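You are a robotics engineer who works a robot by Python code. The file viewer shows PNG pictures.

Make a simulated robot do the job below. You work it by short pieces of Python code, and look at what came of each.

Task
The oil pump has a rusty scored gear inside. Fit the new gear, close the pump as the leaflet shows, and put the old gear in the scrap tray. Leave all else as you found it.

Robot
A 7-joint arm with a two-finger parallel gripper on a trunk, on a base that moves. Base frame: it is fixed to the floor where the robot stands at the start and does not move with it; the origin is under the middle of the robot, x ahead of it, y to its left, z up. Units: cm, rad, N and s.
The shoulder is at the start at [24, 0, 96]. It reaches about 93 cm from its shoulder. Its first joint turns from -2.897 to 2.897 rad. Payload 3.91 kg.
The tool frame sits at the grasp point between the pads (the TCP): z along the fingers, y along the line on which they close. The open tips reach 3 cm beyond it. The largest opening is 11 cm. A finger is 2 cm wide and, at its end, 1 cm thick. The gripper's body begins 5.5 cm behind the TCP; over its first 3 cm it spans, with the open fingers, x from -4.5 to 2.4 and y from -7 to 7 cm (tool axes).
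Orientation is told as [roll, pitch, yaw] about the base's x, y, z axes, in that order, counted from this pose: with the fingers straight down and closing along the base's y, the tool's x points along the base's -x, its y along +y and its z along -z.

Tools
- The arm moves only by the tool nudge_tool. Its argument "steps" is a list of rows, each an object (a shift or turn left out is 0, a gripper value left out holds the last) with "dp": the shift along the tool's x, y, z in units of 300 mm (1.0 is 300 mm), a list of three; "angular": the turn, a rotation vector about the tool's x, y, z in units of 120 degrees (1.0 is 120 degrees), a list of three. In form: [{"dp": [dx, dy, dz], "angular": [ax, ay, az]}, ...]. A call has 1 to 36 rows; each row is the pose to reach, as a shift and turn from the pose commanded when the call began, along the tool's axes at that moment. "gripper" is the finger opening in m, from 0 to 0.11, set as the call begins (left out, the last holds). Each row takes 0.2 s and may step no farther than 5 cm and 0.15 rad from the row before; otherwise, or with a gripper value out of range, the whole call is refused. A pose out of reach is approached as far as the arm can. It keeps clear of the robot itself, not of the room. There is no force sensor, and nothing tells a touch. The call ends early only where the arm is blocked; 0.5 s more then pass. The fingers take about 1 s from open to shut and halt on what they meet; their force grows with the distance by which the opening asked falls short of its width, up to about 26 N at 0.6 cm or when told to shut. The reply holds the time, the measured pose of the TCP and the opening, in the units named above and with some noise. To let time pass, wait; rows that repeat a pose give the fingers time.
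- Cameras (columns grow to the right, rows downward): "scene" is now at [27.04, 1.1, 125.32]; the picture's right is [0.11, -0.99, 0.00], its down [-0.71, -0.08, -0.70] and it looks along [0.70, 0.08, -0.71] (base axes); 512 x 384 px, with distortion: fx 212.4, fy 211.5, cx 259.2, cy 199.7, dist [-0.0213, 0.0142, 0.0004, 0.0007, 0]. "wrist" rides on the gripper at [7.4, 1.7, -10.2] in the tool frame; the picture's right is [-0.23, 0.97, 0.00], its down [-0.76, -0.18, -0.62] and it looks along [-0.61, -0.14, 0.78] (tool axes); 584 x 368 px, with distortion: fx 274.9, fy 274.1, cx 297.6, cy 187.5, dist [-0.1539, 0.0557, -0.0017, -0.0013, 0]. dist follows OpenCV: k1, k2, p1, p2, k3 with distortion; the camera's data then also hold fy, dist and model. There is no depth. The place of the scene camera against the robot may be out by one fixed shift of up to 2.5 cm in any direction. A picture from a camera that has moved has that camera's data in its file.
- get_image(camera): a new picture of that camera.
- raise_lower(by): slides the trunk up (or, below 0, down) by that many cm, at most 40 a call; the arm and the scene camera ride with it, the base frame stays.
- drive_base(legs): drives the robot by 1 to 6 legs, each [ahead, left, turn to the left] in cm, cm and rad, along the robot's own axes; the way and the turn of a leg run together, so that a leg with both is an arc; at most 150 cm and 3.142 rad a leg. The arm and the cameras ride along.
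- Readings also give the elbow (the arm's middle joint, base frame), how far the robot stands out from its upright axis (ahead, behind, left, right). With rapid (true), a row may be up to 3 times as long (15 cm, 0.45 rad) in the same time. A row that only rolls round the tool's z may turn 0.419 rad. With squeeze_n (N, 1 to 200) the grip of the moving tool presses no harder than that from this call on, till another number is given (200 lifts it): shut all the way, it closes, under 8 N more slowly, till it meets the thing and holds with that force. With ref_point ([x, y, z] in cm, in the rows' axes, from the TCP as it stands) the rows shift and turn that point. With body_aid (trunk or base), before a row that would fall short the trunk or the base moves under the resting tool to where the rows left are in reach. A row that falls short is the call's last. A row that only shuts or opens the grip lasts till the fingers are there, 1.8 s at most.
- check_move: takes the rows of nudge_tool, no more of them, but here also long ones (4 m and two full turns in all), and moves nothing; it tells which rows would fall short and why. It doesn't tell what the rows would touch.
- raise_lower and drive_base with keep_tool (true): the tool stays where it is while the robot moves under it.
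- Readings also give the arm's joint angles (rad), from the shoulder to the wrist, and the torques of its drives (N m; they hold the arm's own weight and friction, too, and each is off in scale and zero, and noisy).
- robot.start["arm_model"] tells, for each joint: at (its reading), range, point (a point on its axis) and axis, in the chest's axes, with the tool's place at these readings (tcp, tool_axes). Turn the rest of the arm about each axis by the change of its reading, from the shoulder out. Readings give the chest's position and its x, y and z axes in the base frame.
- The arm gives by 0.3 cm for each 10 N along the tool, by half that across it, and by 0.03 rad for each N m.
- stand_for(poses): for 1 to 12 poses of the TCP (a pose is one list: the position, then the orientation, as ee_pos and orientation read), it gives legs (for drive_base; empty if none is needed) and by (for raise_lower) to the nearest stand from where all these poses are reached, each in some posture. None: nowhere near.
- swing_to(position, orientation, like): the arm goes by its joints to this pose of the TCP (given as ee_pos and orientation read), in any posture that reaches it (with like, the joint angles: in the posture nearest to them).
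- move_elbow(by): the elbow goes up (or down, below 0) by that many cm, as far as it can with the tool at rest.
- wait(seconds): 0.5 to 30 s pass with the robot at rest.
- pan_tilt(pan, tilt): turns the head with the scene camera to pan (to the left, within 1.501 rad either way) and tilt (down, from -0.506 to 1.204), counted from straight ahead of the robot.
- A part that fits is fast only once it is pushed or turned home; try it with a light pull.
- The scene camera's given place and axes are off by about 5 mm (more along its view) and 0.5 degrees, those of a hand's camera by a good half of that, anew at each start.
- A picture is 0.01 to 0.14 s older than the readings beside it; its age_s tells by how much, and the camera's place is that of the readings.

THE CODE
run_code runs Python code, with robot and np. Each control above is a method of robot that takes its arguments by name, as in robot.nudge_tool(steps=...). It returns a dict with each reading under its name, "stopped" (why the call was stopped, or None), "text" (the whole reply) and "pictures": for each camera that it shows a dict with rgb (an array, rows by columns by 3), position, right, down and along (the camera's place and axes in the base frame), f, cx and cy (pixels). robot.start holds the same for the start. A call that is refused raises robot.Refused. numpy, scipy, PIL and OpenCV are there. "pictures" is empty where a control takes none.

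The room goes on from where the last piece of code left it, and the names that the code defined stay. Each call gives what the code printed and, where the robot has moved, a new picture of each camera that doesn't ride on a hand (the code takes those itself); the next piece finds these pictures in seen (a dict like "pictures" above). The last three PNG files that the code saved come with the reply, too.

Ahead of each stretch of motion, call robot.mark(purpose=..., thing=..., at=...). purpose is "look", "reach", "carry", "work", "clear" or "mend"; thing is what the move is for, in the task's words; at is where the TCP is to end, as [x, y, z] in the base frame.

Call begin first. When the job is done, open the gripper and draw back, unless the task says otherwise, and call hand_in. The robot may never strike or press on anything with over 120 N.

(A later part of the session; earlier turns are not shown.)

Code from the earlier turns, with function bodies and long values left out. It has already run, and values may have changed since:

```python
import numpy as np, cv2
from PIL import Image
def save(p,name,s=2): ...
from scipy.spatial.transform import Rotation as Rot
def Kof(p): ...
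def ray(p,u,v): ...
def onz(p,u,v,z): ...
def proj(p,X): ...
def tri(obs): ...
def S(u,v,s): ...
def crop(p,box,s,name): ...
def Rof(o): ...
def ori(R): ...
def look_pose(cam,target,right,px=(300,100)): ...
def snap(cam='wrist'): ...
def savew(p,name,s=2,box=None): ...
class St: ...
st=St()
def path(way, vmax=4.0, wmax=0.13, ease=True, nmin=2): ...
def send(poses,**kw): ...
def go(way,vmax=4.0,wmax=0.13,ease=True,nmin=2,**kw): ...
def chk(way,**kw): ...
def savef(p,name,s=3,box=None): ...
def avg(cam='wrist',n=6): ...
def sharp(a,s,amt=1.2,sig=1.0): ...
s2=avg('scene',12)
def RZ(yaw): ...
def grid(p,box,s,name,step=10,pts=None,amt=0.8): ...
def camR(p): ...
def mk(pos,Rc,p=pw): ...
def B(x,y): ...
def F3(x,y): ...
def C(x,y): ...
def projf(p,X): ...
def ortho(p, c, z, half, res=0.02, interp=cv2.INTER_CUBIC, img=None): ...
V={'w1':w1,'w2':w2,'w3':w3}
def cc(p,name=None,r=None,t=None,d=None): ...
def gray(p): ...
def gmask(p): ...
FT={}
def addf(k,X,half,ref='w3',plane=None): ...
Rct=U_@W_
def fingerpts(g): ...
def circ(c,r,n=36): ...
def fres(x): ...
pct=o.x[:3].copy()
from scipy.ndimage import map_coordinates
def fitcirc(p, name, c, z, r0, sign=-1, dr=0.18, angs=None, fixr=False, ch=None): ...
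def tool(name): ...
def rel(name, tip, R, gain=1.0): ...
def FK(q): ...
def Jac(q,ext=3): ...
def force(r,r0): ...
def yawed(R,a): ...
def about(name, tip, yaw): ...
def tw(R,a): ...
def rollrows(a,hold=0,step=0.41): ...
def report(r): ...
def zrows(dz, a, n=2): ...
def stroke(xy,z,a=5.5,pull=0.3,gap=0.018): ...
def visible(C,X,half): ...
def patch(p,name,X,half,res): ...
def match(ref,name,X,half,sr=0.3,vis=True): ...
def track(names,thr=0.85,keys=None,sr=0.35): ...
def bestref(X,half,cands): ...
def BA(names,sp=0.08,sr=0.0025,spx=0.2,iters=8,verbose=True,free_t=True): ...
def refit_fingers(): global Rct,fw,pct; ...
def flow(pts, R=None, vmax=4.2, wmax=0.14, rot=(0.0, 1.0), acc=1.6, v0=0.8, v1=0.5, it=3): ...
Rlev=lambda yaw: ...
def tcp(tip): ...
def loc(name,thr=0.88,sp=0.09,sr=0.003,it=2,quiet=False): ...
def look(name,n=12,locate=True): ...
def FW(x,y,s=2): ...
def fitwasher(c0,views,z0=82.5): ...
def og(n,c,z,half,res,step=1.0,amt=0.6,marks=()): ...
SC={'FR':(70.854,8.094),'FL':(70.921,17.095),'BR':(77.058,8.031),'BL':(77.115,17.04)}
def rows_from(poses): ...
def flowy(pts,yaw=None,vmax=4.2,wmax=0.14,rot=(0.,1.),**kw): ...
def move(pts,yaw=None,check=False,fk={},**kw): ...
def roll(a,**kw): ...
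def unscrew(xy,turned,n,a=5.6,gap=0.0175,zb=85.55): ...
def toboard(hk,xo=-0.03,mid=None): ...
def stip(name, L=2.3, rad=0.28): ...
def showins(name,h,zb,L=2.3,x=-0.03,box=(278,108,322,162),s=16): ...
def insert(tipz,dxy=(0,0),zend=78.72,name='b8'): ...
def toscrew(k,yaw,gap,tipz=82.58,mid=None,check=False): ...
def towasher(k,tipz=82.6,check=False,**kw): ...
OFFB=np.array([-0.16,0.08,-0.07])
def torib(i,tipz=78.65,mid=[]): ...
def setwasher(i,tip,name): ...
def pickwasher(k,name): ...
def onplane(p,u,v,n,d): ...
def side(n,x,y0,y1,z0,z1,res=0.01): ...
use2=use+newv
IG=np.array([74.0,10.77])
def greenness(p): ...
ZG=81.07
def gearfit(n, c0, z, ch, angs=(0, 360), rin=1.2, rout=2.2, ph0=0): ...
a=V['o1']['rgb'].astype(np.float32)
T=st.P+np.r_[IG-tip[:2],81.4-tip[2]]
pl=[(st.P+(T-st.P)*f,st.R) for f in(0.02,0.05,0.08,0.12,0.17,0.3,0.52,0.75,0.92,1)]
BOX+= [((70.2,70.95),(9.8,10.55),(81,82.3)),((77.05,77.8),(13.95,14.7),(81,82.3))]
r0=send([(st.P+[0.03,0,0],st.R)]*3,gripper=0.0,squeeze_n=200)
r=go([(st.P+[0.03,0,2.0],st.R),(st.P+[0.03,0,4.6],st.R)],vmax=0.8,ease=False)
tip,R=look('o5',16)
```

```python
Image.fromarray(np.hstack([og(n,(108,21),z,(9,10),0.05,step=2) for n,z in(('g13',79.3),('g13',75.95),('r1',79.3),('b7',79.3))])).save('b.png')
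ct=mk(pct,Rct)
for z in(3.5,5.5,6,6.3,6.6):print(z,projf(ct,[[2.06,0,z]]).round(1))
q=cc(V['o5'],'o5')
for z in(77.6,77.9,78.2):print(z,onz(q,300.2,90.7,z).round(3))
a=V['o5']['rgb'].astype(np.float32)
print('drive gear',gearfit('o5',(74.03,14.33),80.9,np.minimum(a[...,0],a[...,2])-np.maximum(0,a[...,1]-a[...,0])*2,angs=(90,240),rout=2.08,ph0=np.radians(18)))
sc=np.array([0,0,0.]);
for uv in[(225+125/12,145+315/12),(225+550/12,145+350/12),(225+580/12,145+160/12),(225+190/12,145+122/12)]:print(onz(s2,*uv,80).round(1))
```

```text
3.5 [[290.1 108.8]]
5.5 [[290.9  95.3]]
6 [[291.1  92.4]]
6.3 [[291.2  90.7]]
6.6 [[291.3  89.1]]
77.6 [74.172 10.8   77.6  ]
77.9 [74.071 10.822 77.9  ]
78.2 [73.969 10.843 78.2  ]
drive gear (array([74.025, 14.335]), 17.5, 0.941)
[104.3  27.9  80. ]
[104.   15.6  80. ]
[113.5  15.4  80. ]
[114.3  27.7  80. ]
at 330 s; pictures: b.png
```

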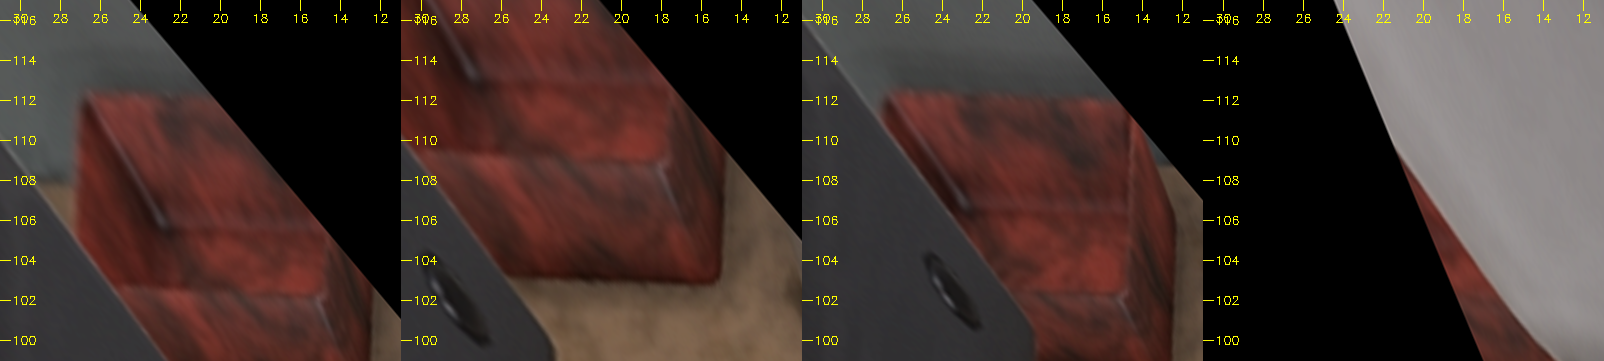

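```python
T=np.array([106.9,21.0,84.3])
pts=[st.P+[5,0.6,2.2],[T[0]-2,T[1]-0.5,91],T+[0,0,3.5],T]
fk=dict(v0=0.8,v1=0.4,acc=1.3)
move(pts,check=True,fk=fk)
r=move(pts,fk=fk)
look('o6',8,locate=False);savef(V['o6'],'w.png',2)
```

```text
13 every row is in reach
[[75.0, 10.8, 90.4], [76.8, 11.0, 91.2], [79.9, 11.8, 91.8], [83.8, 13.0, 91.9], [87.6, 14.3, 91.9], [91.4, 15.6, 91.7], [95.2, 17.0, 91.5], [99.0, 18.4, 91.2], [102.7, 19.7, 90.6], [106.1, 20.8, 89.1], [106.9, 21.0, 86.3], [106.9, 21.0, 84.7], [106.9, 21.0, 84.3]]
t 333.3 pos [106.63, 21.04, 84.54] err [-0.27  0.04  0.24] [ 0.003 -0.    -0.003] gap 1.34 stop None q [0.445, 1.719, -1.539, 1.159, -1.447, 1.66, -2.416] tau [0.28, 22.71, 9.95, -0.56, 0.09, -0.07, 0.01]
at 333 s; pictures: scene, w.png
```

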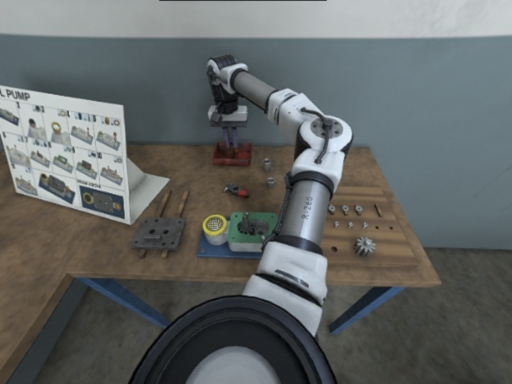

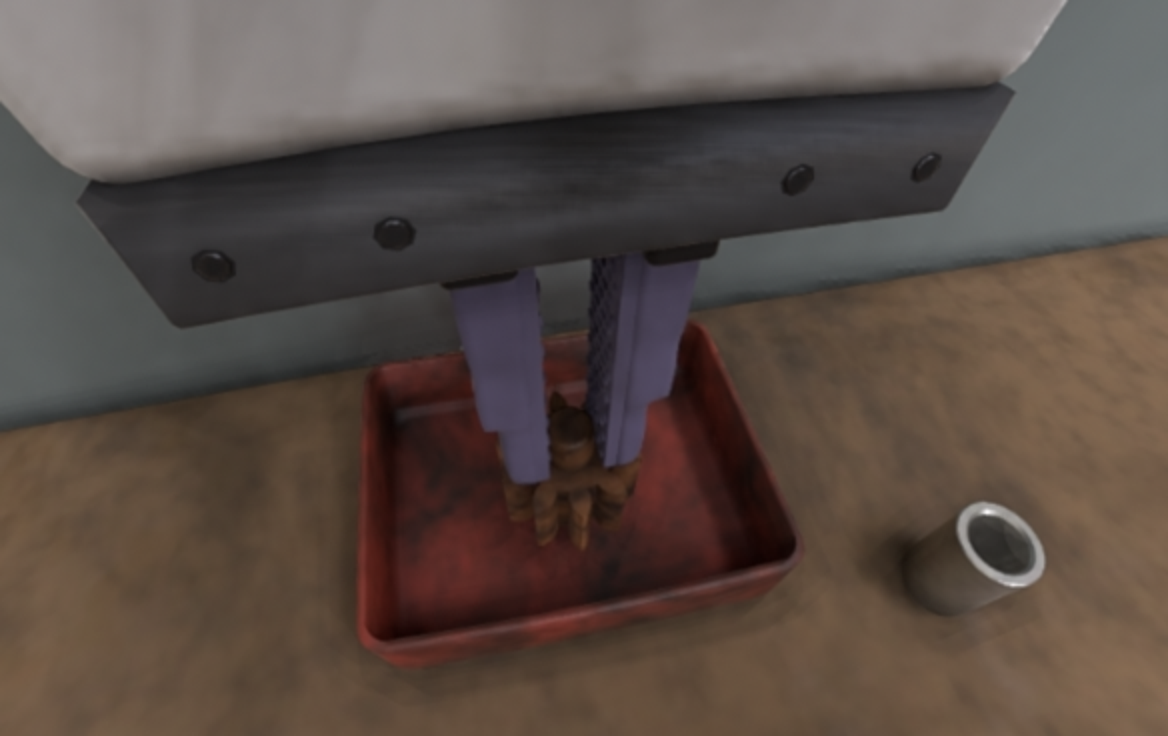

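```python
r0=st.last
r=go([(st.P+[0.3,0,-1.1],st.R)],vmax=0.4,ease=False);F=force(r,r0)[0];print(F)
for i in range(3):
    if F[2]<-3.5: break
    r=send([(st.P+[0,0,-0.25],st.R)]);F=force(r,r0)[0];print(F)
```

```text
t 334.2 pos [107.05, 21.14, 83.7] err [-0.15  0.14  0.5 ] [ 0.003 -0.    -0.003] gap 1.34 stop None q [0.438, 1.707, -1.548, 1.147, -1.454, 1.649, -2.424] tau [-0.16, 19.21, 7.14, -1.03, -0.18, -0.36, -0.04]
[ 2.6  0.5 -7.6]
at 334 s; pictures: scene
```

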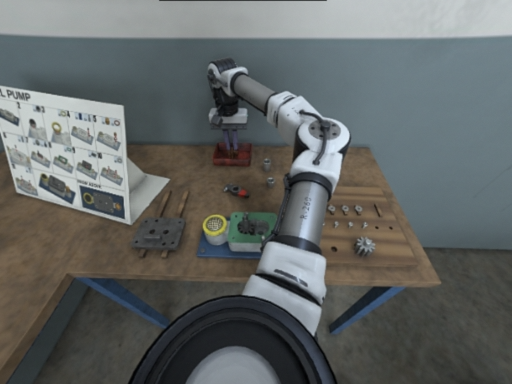

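```python
robot.mark(purpose='clear',thing='old gear',at=[float(x) for x in st.P+[0,0,4]])
r=send([(st.P+[0,0,0.25],st.R)]*3,gripper=0.023)
look('o7',6,locate=False);savef(V['o7'],'w.png',2)
for n in('b1','b3','b4','b7','b8','b10'): 
    if n not in use2: loc(n,quiet=True)
def bluish(n):
    a=V[n]['rgb'].astype(np.float32);return a[...,2]
obs=[]
for n in('w1','w3','w4','b1','b4','b7','o1'):
    print(n,[gearfit(n,(70.2,-13.3),z,bluish(n),rin=1.3) for z in(79.9,80.05)])
Image.fromarray(np.hstack([og(n,(70.2,-13.3),80.0,3,0.0125) for n in('w4','b1','b7','b10')])).save('a.png')
```

```text
t 334.9 pos [107.04, 21.19, 83.55] err [-0.16  0.19  0.1 ] [ 0.001  0.002 -0.001] gap 2.32 stop None q [0.438, 1.705, -1.55, 1.147, -1.454, 1.649, -2.424] tau [0.6, 21.4, 9.35, -0.15, 0.0, -0.14, 0.05]
w1 [(array([ 70.235, -14.537]), -1.49, 0.428), (array([ 70.184, -14.346]), -1.47, 0.43)]
w3 [(array([ 70.251, -14.013]), -19.6, 0.615), (array([ 70.22 , -13.823]), -19.59, 0.621)]
w4 [(array([ 70.438, -13.472]), -3.3, 0.265), (array([ 70.377, -13.274]), -3.39, 0.263)]
b1 [(array([ 70.245, -13.289]), -1.07, 0.399), (array([ 70.215, -13.184]), -0.94, 0.401)]
b4 [(array([ 70.241, -13.338]), -0.75, 0.384), (array([ 70.218, -13.219]), -0.7, 0.384)]
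b7 [(array([ 70.204, -13.205]), -1.02, 0.414), (array([ 70.576, -13.232]), -1.2, 0.406)]
o1 [(array([ 70.119, -13.014]), -16.2, 0.173), (array([ 70.7 , -13.62]), -1.61, 0.298)]
at 335 s; pictures: scene, w.png, a.png
```

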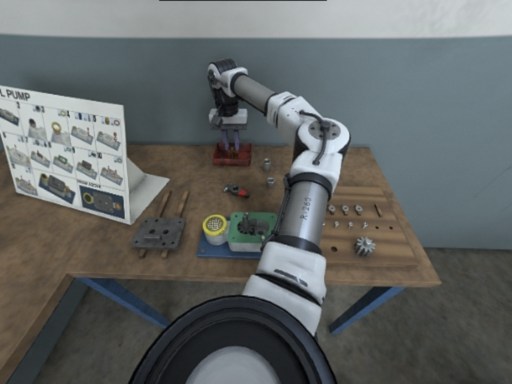

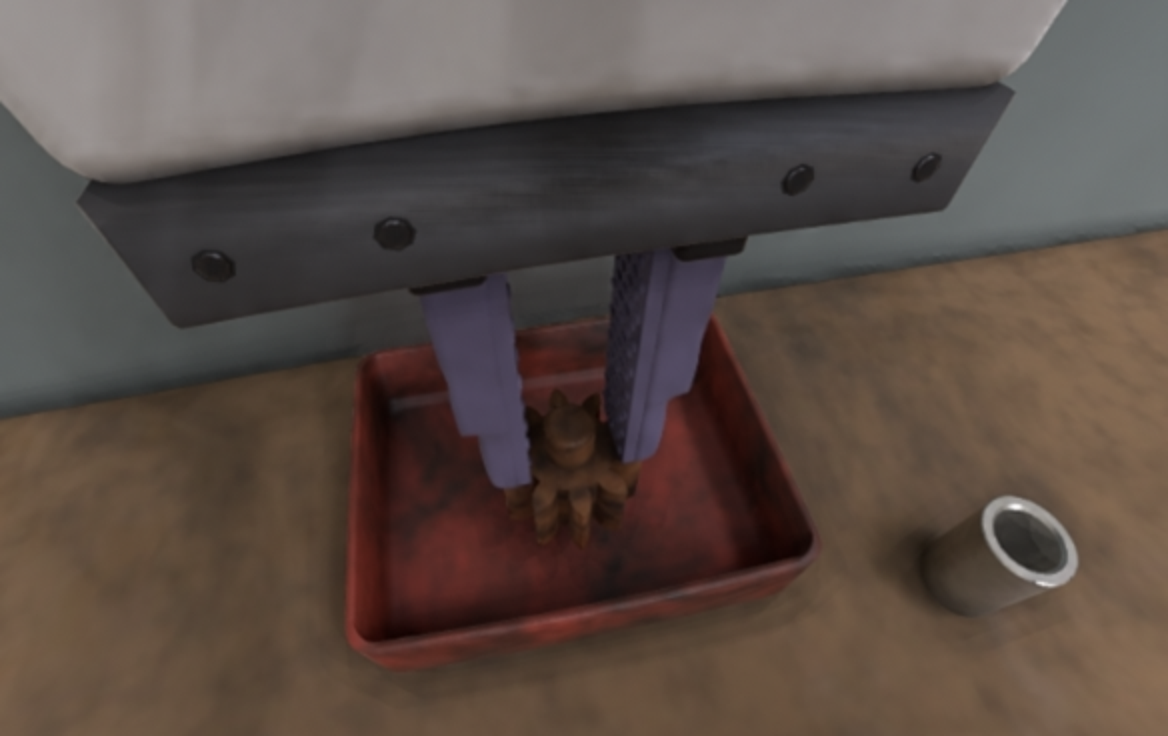

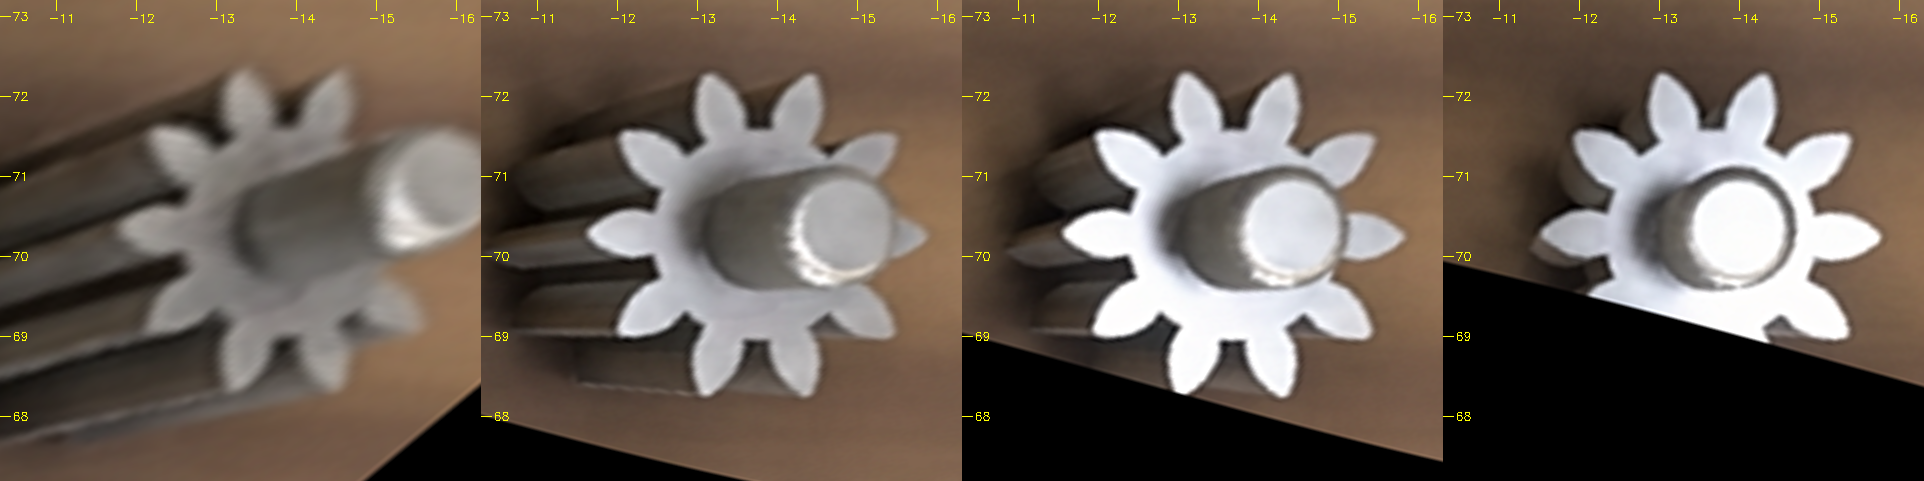

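```python
obs=[]
for n in('w3','w4','b1','b4','b7','b10'):
    g=gearfit(n,(70.28,-13.7),80.1,bluish(n),rin=1.3,ph0=np.radians(-18),angs=(-100,100) if n=='b10' else (0,360));print(n,g);obs.append((cc(V[n],n),*projf(cc(V[n],n),[*g[0],80.1])))
NG,e=tri(obs);print(NG,e)
yawg=np.radians(-18.4)
T=np.array([NG[0],NG[1],NG[2]+0.5+3+0.9])-OFFB
pts=[st.P+[0,0,6.5],[98,12,90.5],[73,-11,90],T+[0,0,3.5],T]
fk=dict(v0=1.0,v1=0.35,acc=1.4,rot=(0.2,0.8),vmax=4.6)
move(pts,yawg,check=True,fk=fk)
```

```text
w3 (array([ 70.209, -13.759]), -19.59, 0.623)
w4 (array([ 70.274, -13.757]), -18.79, 0.676)
b1 (array([ 70.254, -13.677]), -18.71, 0.904)
b4 (array([ 70.254, -13.709]), -18.64, 0.876)
b7 (array([ 70.255, -13.641]), -18.66, 0.946)
b10 (array([ 70.255, -13.639]), -18.22, 0.966)
[ 70.23335154 -13.60646521  80.20769621] [array([0.6, 0.4]), array([0.1, 0. ]), array([-0.3, -0.2]), array([ 0. , -0.3]), array([-0.5, -0.2]), array([ 0. , -0.4])]
17 every row is in reach
[[107.2, 21.0, 84.4], [107.2, 21.0, 86.6], [105.8, 19.6, 89.4], [102.8, 16.7, 90.2], [99.7, 13.7, 90.3], [96.6, 10.8, 90.4], [93.4, 7.8, 90.4], [90.3, 4.9, 90.3], [87.1, 2.0, 90.3], [84.0, -0.9, 90.2], [80.8, -3.8, 90.1], [77.7, -6.7, 90.0], [74.5, -9.7, 89.7], [71.5, -12.5, 89.0], [70.4, -13.7, 86.6], [70.4, -13.7, 85.0], [70.4, -13.7, 84.7]]
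at 335 s; pictures: scene
```

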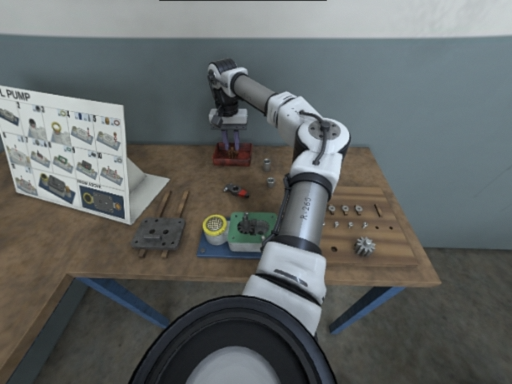

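```python
T=np.array([NG[0],NG[1],80.62+3])-OFFB
pts=[st.P+[0,0,6.5],[98,12,90.5],[73,-11,90],T+[0,0,4.5],T]
robot.mark(purpose='reach',thing='new gear',at=[float(x) for x in T])
r=move(pts,yawg,fk=fk)
tip,R=look('n1',12)
g=gearfit('n1',NG[:2],80.2,bluish('n1'),rin=1.3,ph0=np.radians(-18),angs=(130,250));print(g)
grid(V['n1'],(235,85,365,190),10,'a.png')
```

```text
t 338.8 pos [70.18, -13.79, 83.55] err [-0.21 -0.1  -0.14] [ 0.004  0.005 -0.004] gap 2.32 stop None q [1.913, 1.698, -1.398, 2.241, -1.361, 1.628, -2.473] tau [-0.05, 13.22, 8.59, -0.85, -0.03, -0.07, 0.06]
n1 n 8 med 0.33 TIP [ 70.099 -13.664  80.653] ori [ 0.0005  0.0043 -0.3225] tool-cmd [-0.282  0.017 -0.037] tool-ee [-0.07  0.12  0.1 ]
(array([ 70.061, -13.725]), -24.0, 0.717)
at 339 s; pictures: scene, a.png
```

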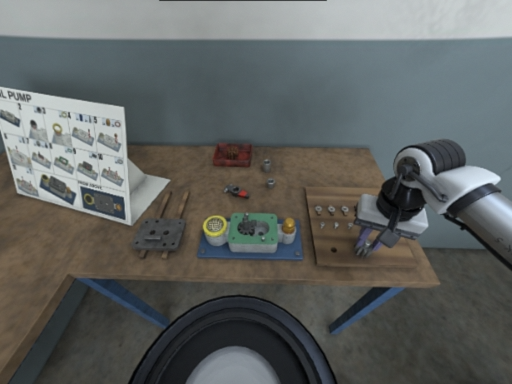

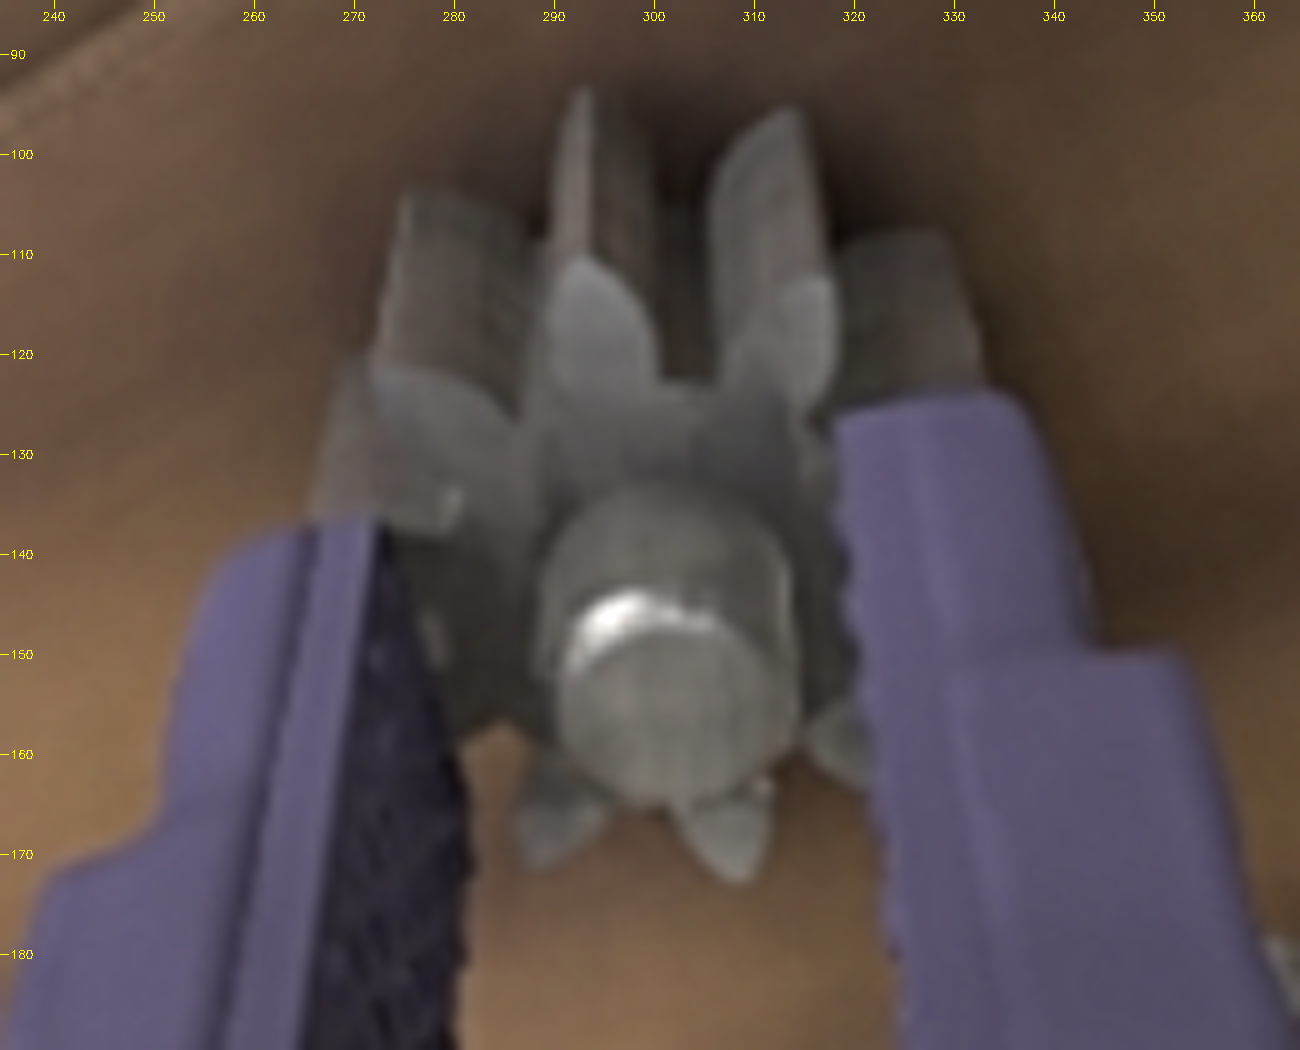

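```python
r=send([(st.P+[0.10,0.07,0],st.R)])
r0=send([(st.P,st.R)]*3,gripper=0.0,squeeze_n=200)
tip,R=look('n2',12)
robot.mark(purpose='carry',thing='new gear',at=[74.2,10.7,84.3])
r=go([(st.P+[0,0,2.3],st.R)],vmax=0.7,ease=False);print(force(r,r0))
tip,R=look('n3',12)
Image.fromarray(np.hstack([grid(V[n],(255,85,345,180),7,None) for n in('n2','n3','o5')])).save('a.png')
```

```text
t 339.2 pos [70.29, -13.6, 83.54] err [-0.2   0.02 -0.15] [0.005 0.001 0.   ] gap 2.32 stop None q [1.909, 1.698, -1.398, 2.241, -1.363, 1.628, -2.468] tau [0.35, 14.01, 8.95, -1.32, 0.02, -0.06, 0.01]
t 340.6 pos [70.29, -13.59, 83.54] err [-0.2   0.03 -0.15] [0.005 0.001 0.   ] gap 1.31 stop None q [1.909, 1.698, -1.398, 2.241, -1.361, 1.628, -2.468] tau [0.39, 13.53, 8.94, -1.28, -0.01, -0.03, 0.01]
n2 n 10 med 0.31 TIP [ 70.224 -13.543  80.631] ori [ 0.0013  0.0048 -0.3218] tool-cmd [-0.257  0.065 -0.06 ] tool-ee [-0.05  0.04  0.09]
t 341.7 pos [70.38, -13.53, 85.93] err [-0.11  0.09 -0.06] [0.005 0.001 0.   ] gap 1.31 stop None q [1.908, 1.724, -1.346, 2.225, -1.311, 1.656, -2.473] tau [0.09, 13.58, 9.33, -2.18, 0.06, 0.02, -0.02]
(array([ 1.4, -0.9,  0.7]), array([ 2.57, -1.64,  1.96,  0.49,  0.61,  0.05]))
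n3 n 16 med 0.2 TIP [ 70.238 -13.526  82.918] ori [-3.000e-04  3.500e-03 -3.216e-01] tool-cmd [-0.245  0.088 -0.072] tool-ee [-0.13  0.   -0.01]
at 342 s; pictures: scene, a.png
```

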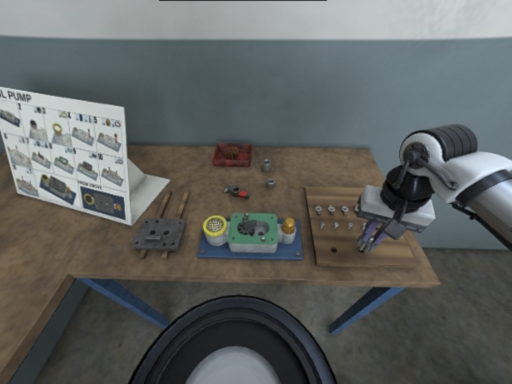

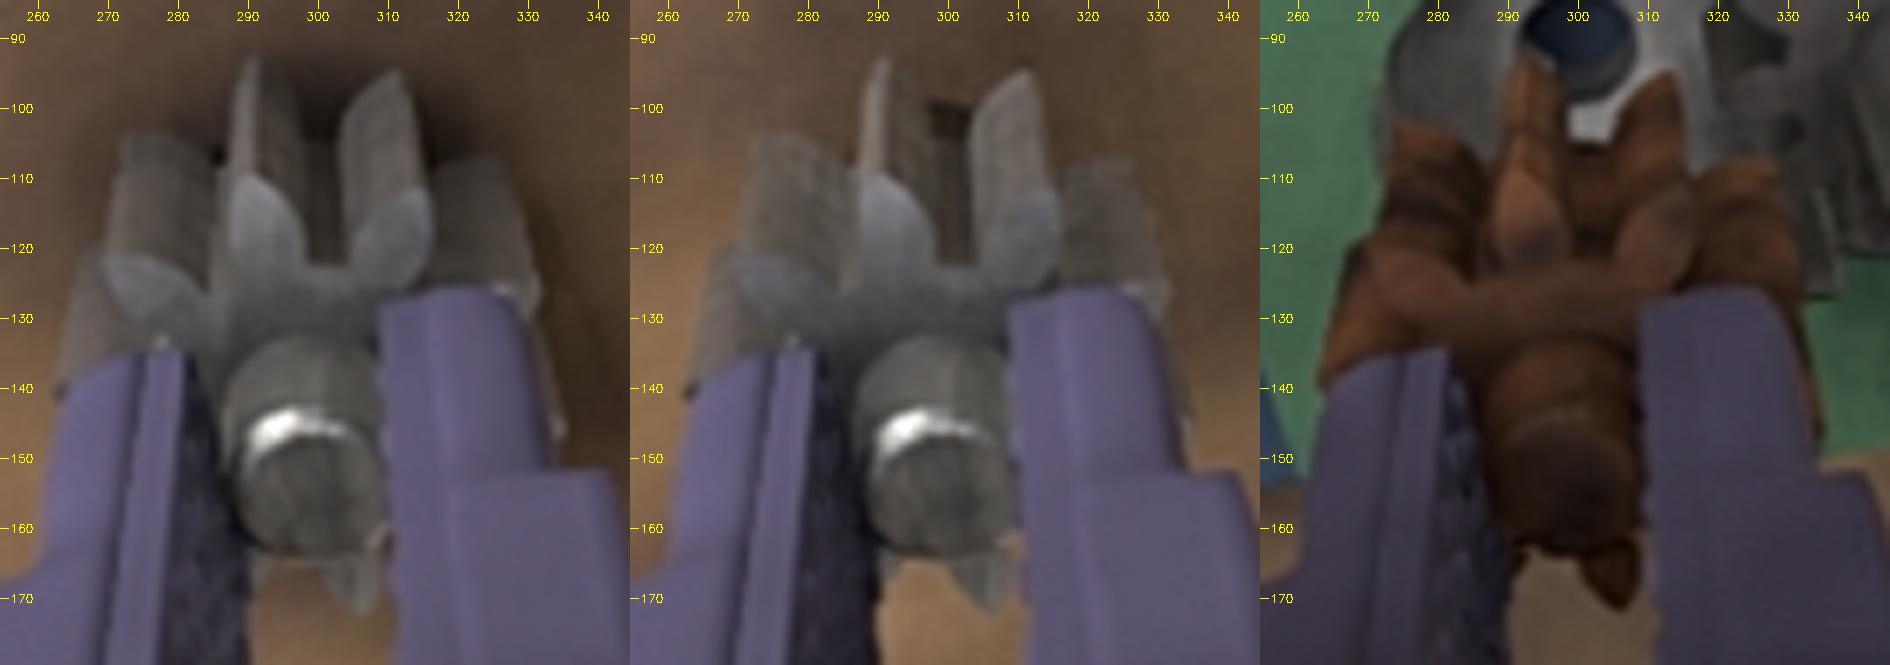

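```python
OFFP=np.array([-0.26,0.08,0.04])
IG=np.array([73.976,10.779])
T=np.array([*IG,84.5+3])-OFFP
pts=[st.P+[0.3,1,7.0],[72.8,2,93.6],T+[0,0,5.8],T]
fk=dict(v0=0.9,v1=0.3,acc=1.0,rot=(0.1,0.75))
move(pts,0,check=True,fk=fk)
r=move(pts,0,fk=fk)
tip,R=look('n4',20)
grid(V['n4'],(245,70,365,180),11,'a.png')
```

```text
13 every row is in reach
[[70.5, -13.5, 86.8], [70.6, -13.3, 88.5], [70.8, -12.4, 90.9], [71.2, -9.6, 92.7], [71.7, -6.0, 93.3], [72.2, -2.3, 93.4], [72.8, 1.4, 93.5], [73.3, 5.1, 93.5], [73.9, 8.8, 93.0], [74.2, 10.6, 90.9], [74.2, 10.7, 88.9], [74.2, 10.7, 87.7], [74.2, 10.7, 87.5]]
t 344.7 pos [74.04, 10.77, 87.36] err [-0.2   0.07 -0.1 ] [ 0.003 -0.005 -0.003] gap 1.31 stop None q [1.342, 1.895, -1.281, 2.412, -1.145, 1.513, -2.032] tau [-0.02, 11.23, 7.75, -3.31, -0.03, -0.12, 0.05]
n4 n 12 med 0.23 TIP [73.943 10.74  84.501] ori [ 0.0016 -0.0034 -0.0029] tool-cmd [-0.303  0.036  0.041] tool-ee [-0.11 -0.03  0.14]
at 345 s; pictures: scene, a.png
```

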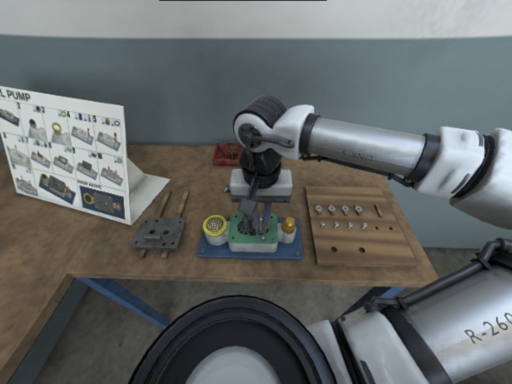

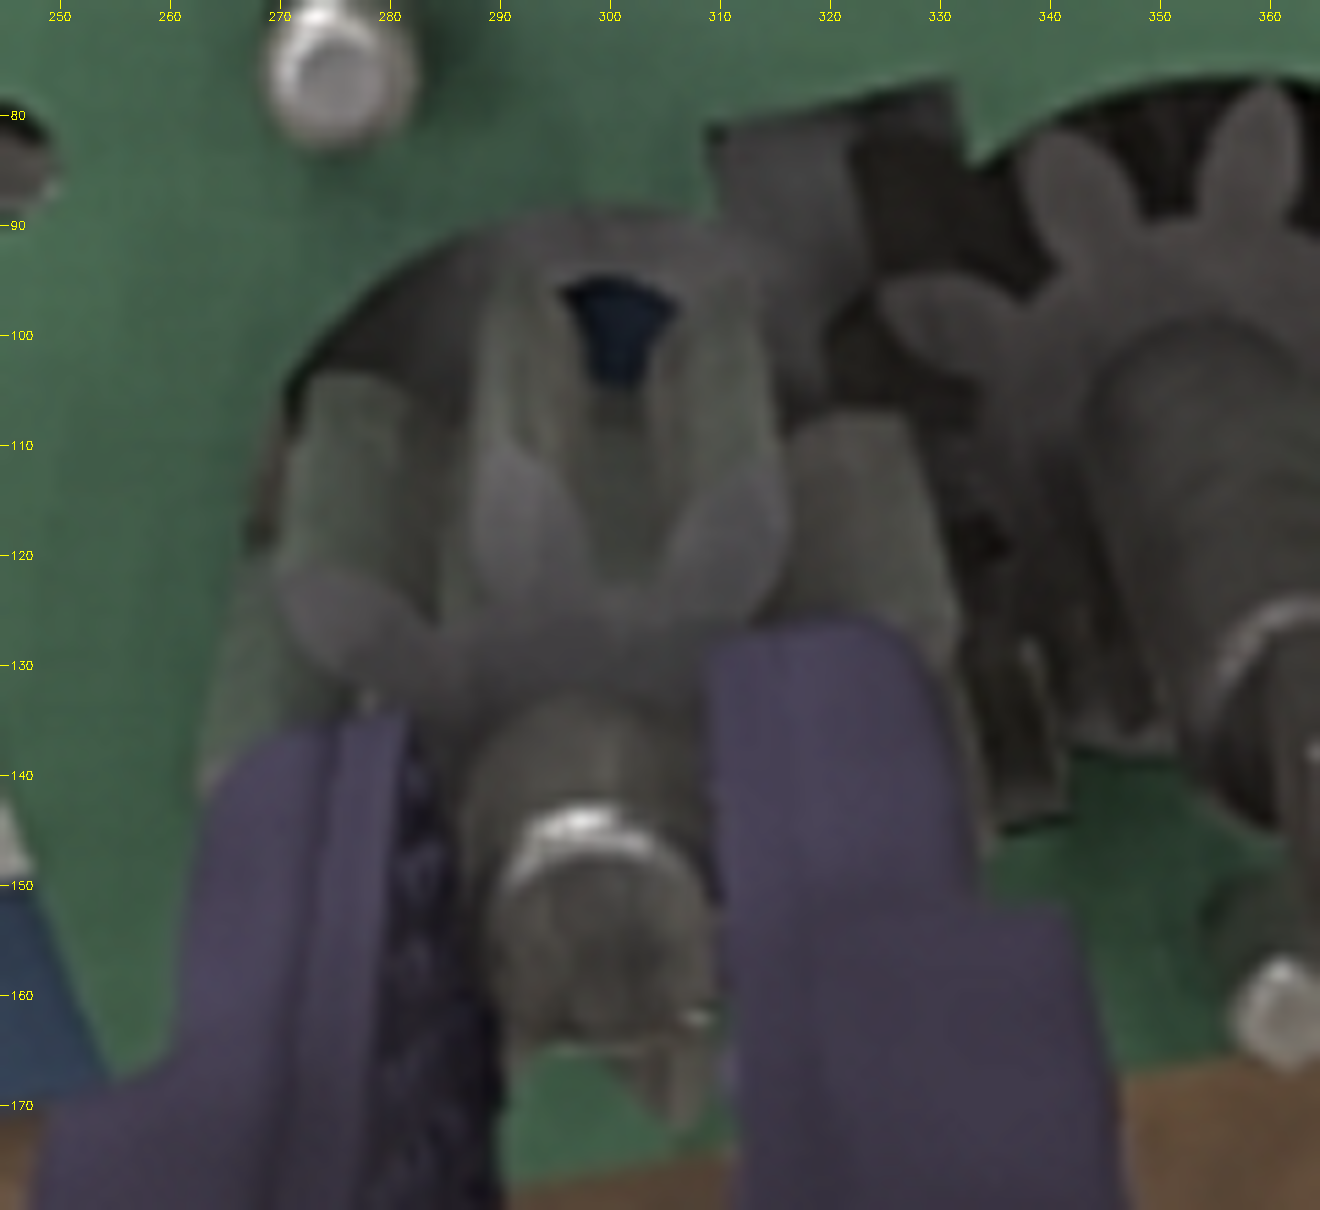

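```python
# tooth profile from the view of the board
q=cc(V['b7'],'b7');g0=gearfit('b7',(70.25,-13.6),80.2,bluish('b7'),rin=1.3,ph0=np.radians(-18));print(g0)
rr=np.arange(1.3,2.2,0.02);tt=np.arange(-0.45,0.45,0.005);acc_=0
for k in(0,1,2,3,4):
    a=np.radians(g0[1]+36*k+36);RR,TT=np.meshgrid(rr,tt,indexing='ij')
    X=np.stack([g0[0][0]+RR*np.cos(a)-TT*np.sin(a),g0[0][1]+RR*np.sin(a)+TT*np.cos(a),0*RR+80.2],-1);uv=projf(q,X)
    acc_=acc_+map_coordinates(bluish('b7'),[uv[...,1],uv[...,0]],order=3)/5
th=(acc_[15,90]+np.median(acc_[-3:]))/2
hw=[(acc_[i]>th).sum()*0.005/2 for i in range(len(rr))];print(dict(zip(rr.round(2)[::3],np.round(hw,3)[::3])))
prof=[(r_,h_) for r_,h_ in zip(rr,hw) if r_>1.38 and h_>0.01]
tooth=np.array([(r_,-h_) for r_,h_ in prof]+[(r_,h_) for r_,h_ in prof[::-1]])
def gearpts(x,H=2.6):
    # x: cx,cy,ztop,phase,lean x,lean y (tool frame)
    out={}
    for k in range(10):
        a=x[3]+k*np.pi/5;M=np.array([[np.cos(a),-np.sin(a)],[np.sin(a),np.cos(a)]]);t=tooth@M.T
        Rl=Rot.from_rotvec([-x[5],x[4],0]).as_matrix()
        for nm,h in(('t',0),('b',H)):
            out[nm,k]=np.c_[t,np.full(len(t),h)]@Rl.T+x[:3]
    return out
ct=mk(pct,Rct)
def edgefit(n,x0,free=(0,1,3,4,5)):
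    im=V[n]['rgb'].astype(np.float32);im=np.log(im+15)
    gx=[cv2.Sobel(im[...,c],cv2.CV_32F,1,0,ksize=3) for c in range(3)];gy=[cv2.Sobel(im[...,c],cv2.CV_32F,0,1,ksize=3) for c in range(3)]
    m=len(tooth)//2
    sel=[('t',0,slice(4,2*m-4)),('t',1,slice(6,2*m-4)),('t',9,slice(m-5,2*m-4)),('t',5,slice(8,2*m-8)),('b',0,slice(m-8,2*m-10)),('b',1,slice(6,m+2)),('b',9,slice(m-2,2*m-6)),('b',2,slice(10,m))]
    def uvs(x):
        G_=gearpts(x);return [projf(ct,G_[a,k][s]) for a,k,s in sel]
    def f(v):
        x=np.array(x0,float);x[list(free)]=v;tot=0
        for uv in uvs(x):
            t=np.gradient(uv,axis=0);t/=np.linalg.norm(t,axis=1)[:,None]+1e-9;nn=np.c_[-t[:,1],t[:,0]]
            g=np.array([map_coordinates(gx[c],[uv[:,1],uv[:,0]],order=1)*nn[:,0]+map_coordinates(gy[c],[uv[:,1],uv[:,0]],order=1)*nn[:,1] for c in range(3)])
            tot+=np.sqrt(np.sqrt((g**2).sum(0))).sum()
        return -tot
    from scipy.optimize import minimize
    v0=np.array(x0,float)[list(free)];sc=np.array([.04,.04,.05,.02,.015,.015])[list(free)]
    o=minimize(f,v0,method='Nelder-Mead',options=dict(initial_simplex=v0+np.vstack([0*sc,np.diag(sc)]),xatol=1e-4,fatol=1e-3,maxiter=1500))
    x=np.array(x0,float);x[list(free)]=o.x;return x,np.vstack(uvs(x))
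ims=[]
for n,z in(('n2',3.43),('n3',3.43),('o5',3.51)):
    x,uv=edgefit(n,[0,0,z,0,0,0]);print(n,x.round(3),'bottom',(x[:2]+2.6*x[4:6]).round(3));ims.append(grid(V[n],(265,85,335,180),9,None,pts=uv))
Image.fromarray(np.hstack(ims)).save('a.png')
a=V['n4']['rgb'].astype(np.float32)
print('drive gear',gearfit('n4',(74.03,14.33),80.9,np.minimum(a[...,0],a[...,2])-np.maximum(0,a[...,1]-a[...,0])*2,angs=(90,240),rout=2.08,ph0=np.radians(18)))
print('window',fitcirc(V['n4'],'n4',IG,ZG,2.13,sign=1,dr=0.15,angs=np.arange(170,250,4),ch=greenness(V['n4']),fixr=True))
```

```text
(array([ 70.248, -13.591]), -18.67, 0.951)
{np.float64(1.3): np.float64(0.272), np.float64(1.36): np.float64(0.275), np.float64(1.42): np.float64(0.288), np.float64(1.48): np.float64(0.298), np.float64(1.54): np.float64(0.3), np.float64(1.6): np.float64(0.292), np.float64(1.66): np.float64(0.283), np.float64(1.72): np.float64(0.272), np.float64(1.78): np.float64(0.25), np.float64(1.84): np.float64(0.22), np.float64(1.9): np.float64(0.192), np.float64(1.96): np.float64(0.155), np.float64(2.02): np.float64(0.108), np.float64(2.08): np.float64(0.0), np.float64(2.14): np.float64(0.0), np.float64(2.2): np.float64(0.0)}
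n2 [-4.20e-02 -3.00e-03  3.43e+00 -5.00e-03 -2.20e-02 -2.60e-02] bottom [-0.099 -0.069]
n3 [-3.70e-02  1.00e-03  3.43e+00 -9.00e-03 -2.20e-02 -1.90e-02] bottom [-0.094 -0.048]
o5 [-0.032 -0.006  3.51   0.024  0.02  -0.019] bottom [ 0.02  -0.055]
drive gear (array([74.023, 14.321]), 16.76, 0.922)
window (array([73.9646439 , 10.77548295]), 2.13, np.float64(0.015417641697763607))
at 345 s; pictures: a.png
```

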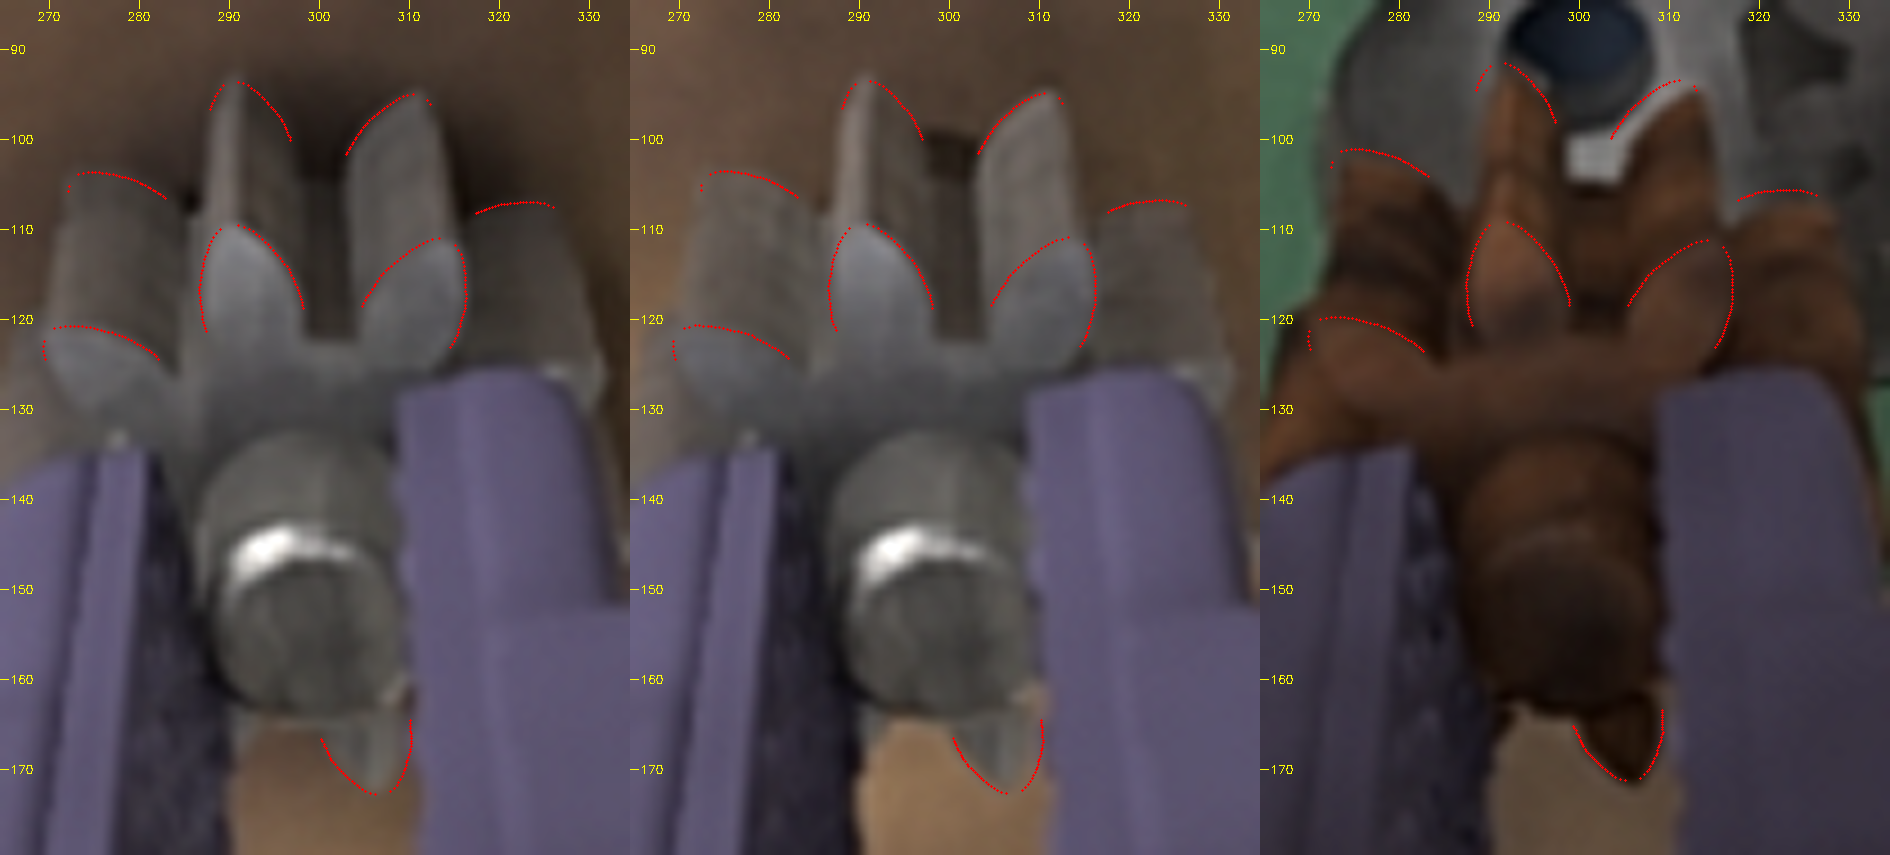

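```python
r0=st.last
Rn=Rlev(-0.005)
r=send([(st.P+[0.01,0.06,-0.1],Rn),(st.P+[0.01,0.06,-0.25],Rn)]);st.yaw=-0.005
tip,R=look('n5',12)
grid(V['n5'],(245,70,365,180),9,'a.png')
```

```text
t 345.6 pos [73.94, 10.89, 87.14] err [-0.31  0.13 -0.07] [ 0.003 -0.005  0.002] gap 1.31 stop None q [1.34, 1.894, -1.286, 2.414, -1.152, 1.508, -2.028] tau [0.32, 11.51, 8.31, -3.49, 0.12, 0.02, 0.03]
n5 n 12 med 0.2 TIP [73.956 10.809 84.237] ori [ 0.0005 -0.0037 -0.0031] tool-cmd [-0.301  0.049  0.027] tool-ee [ 0.   -0.08  0.1 ]
at 346 s; pictures: scene, a.png
```

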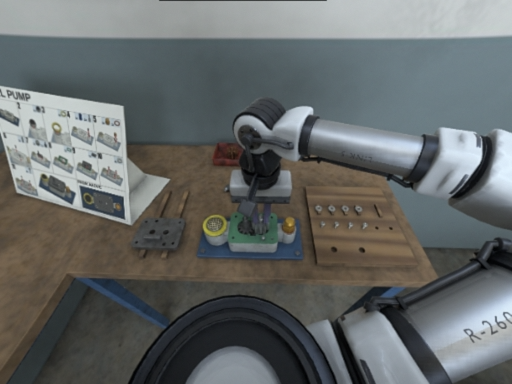

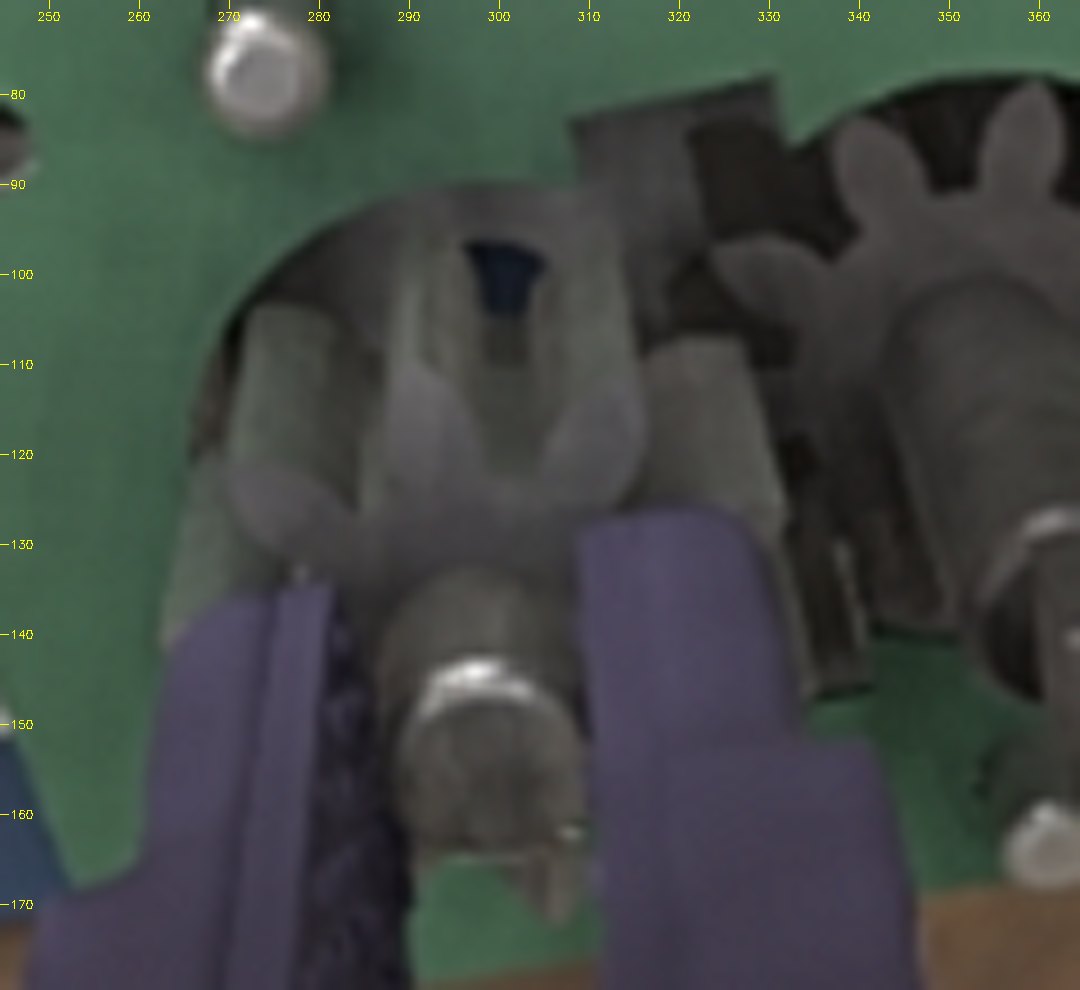

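```python
r=go([(st.P+[-0.01,0,-0.6],st.R)],vmax=0.2,ease=False);print(force(r,r0))
tip,R=look('n6',12)
grid(V['n6'],(245,70,365,180),9,'a.png')
```

```text
t 346.6 pos [74.12, 10.74, 86.53] err [-0.12 -0.02 -0.08] [ 0.003 -0.003  0.002] gap 1.31 stop None q [1.337, 1.888, -1.302, 2.417, -1.164, 1.501, -2.026] tau [0.23, 11.39, 7.8, -3.54, -0.22, -0.06, 0.05]
(array([ 0.4, -0.8,  0.3]), array([ 0.29, -0.77,  0.19,  0.01, -0.07, -0.01]))
n6 n 11 med 0.31 TIP [73.979 10.827 83.75 ] ori [ 0.0018 -0.0009 -0.0031] tool-cmd [-0.26   0.063  0.14 ] tool-ee [-0.14  0.08  0.22]
at 347 s; pictures: scene, a.png
```

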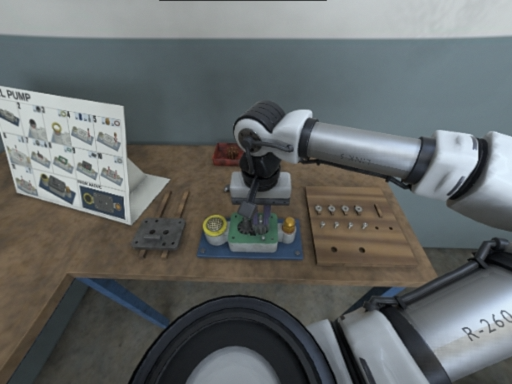

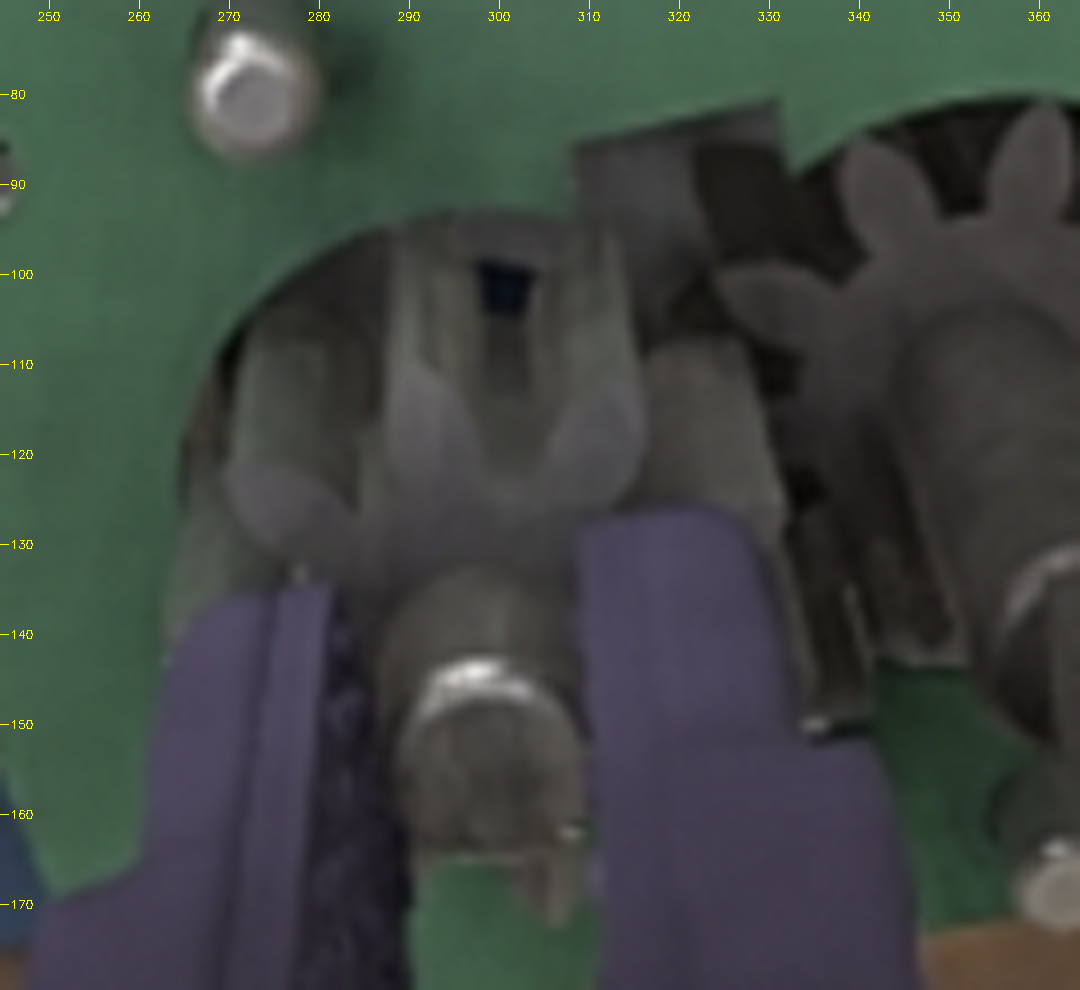

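```python
r=go([(st.P+[-0.02,-0.01,-1.25],st.R)],vmax=0.3,ease=False);F=force(r,r0)[0];print(F)
tip,R=look('n7',8)
if F[2]>-4.5 and tip[2]<82.65:
    r=go([(st.P+[0,0,81.3-tip[2]-0.15],st.R)],vmax=0.3,ease=False);F=force(r,r0)[0];print(F)
    tip,R=look('n8',12)
    Image.fromarray(np.hstack([grid(V[n],(245,85,355,190),8,None) for n in('n8','o3')])).save('a.png')
```

```text
t 348.0 pos [74.02, 10.82, 85.22] err [-0.2   0.07 -0.14] [ 0.003 -0.003  0.002] gap 1.31 stop None q [1.332, 1.876, -1.339, 2.431, -1.201, 1.484, -2.016] tau [0.59, 11.4, 8.33, -3.05, -0.1, 0.05, -0.02]
[-1.4 -1.1  2.6]
n7 n 10 med 0.19 TIP [73.966 10.842 82.417] ori [-0.0004 -0.0019 -0.0038] tool-cmd [-0.256  0.095  0.057] tool-ee [-0.06  0.02  0.2 ]
t 349.3 pos [74.08, 10.73, 84.21] err [-0.14 -0.02  0.12] [ 0.003 -0.007  0.002] gap 1.31 stop None q [1.33, 1.866, -1.37, 2.443, -1.232, 1.468, -2.009] tau [0.12, 10.53, 5.16, -1.75, -0.11, -0.12, 0.0]
[-0.7 -0.2 -9.1]
n8 n 7 med 0.17 TIP [73.915 10.818 81.369] ori [-0.0006 -0.0058 -0.0036] tool-cmd [-0.318  0.071  0.275] tool-ee [-0.18  0.09  0.16]
at 349 s; pictures: scene, a.png
```

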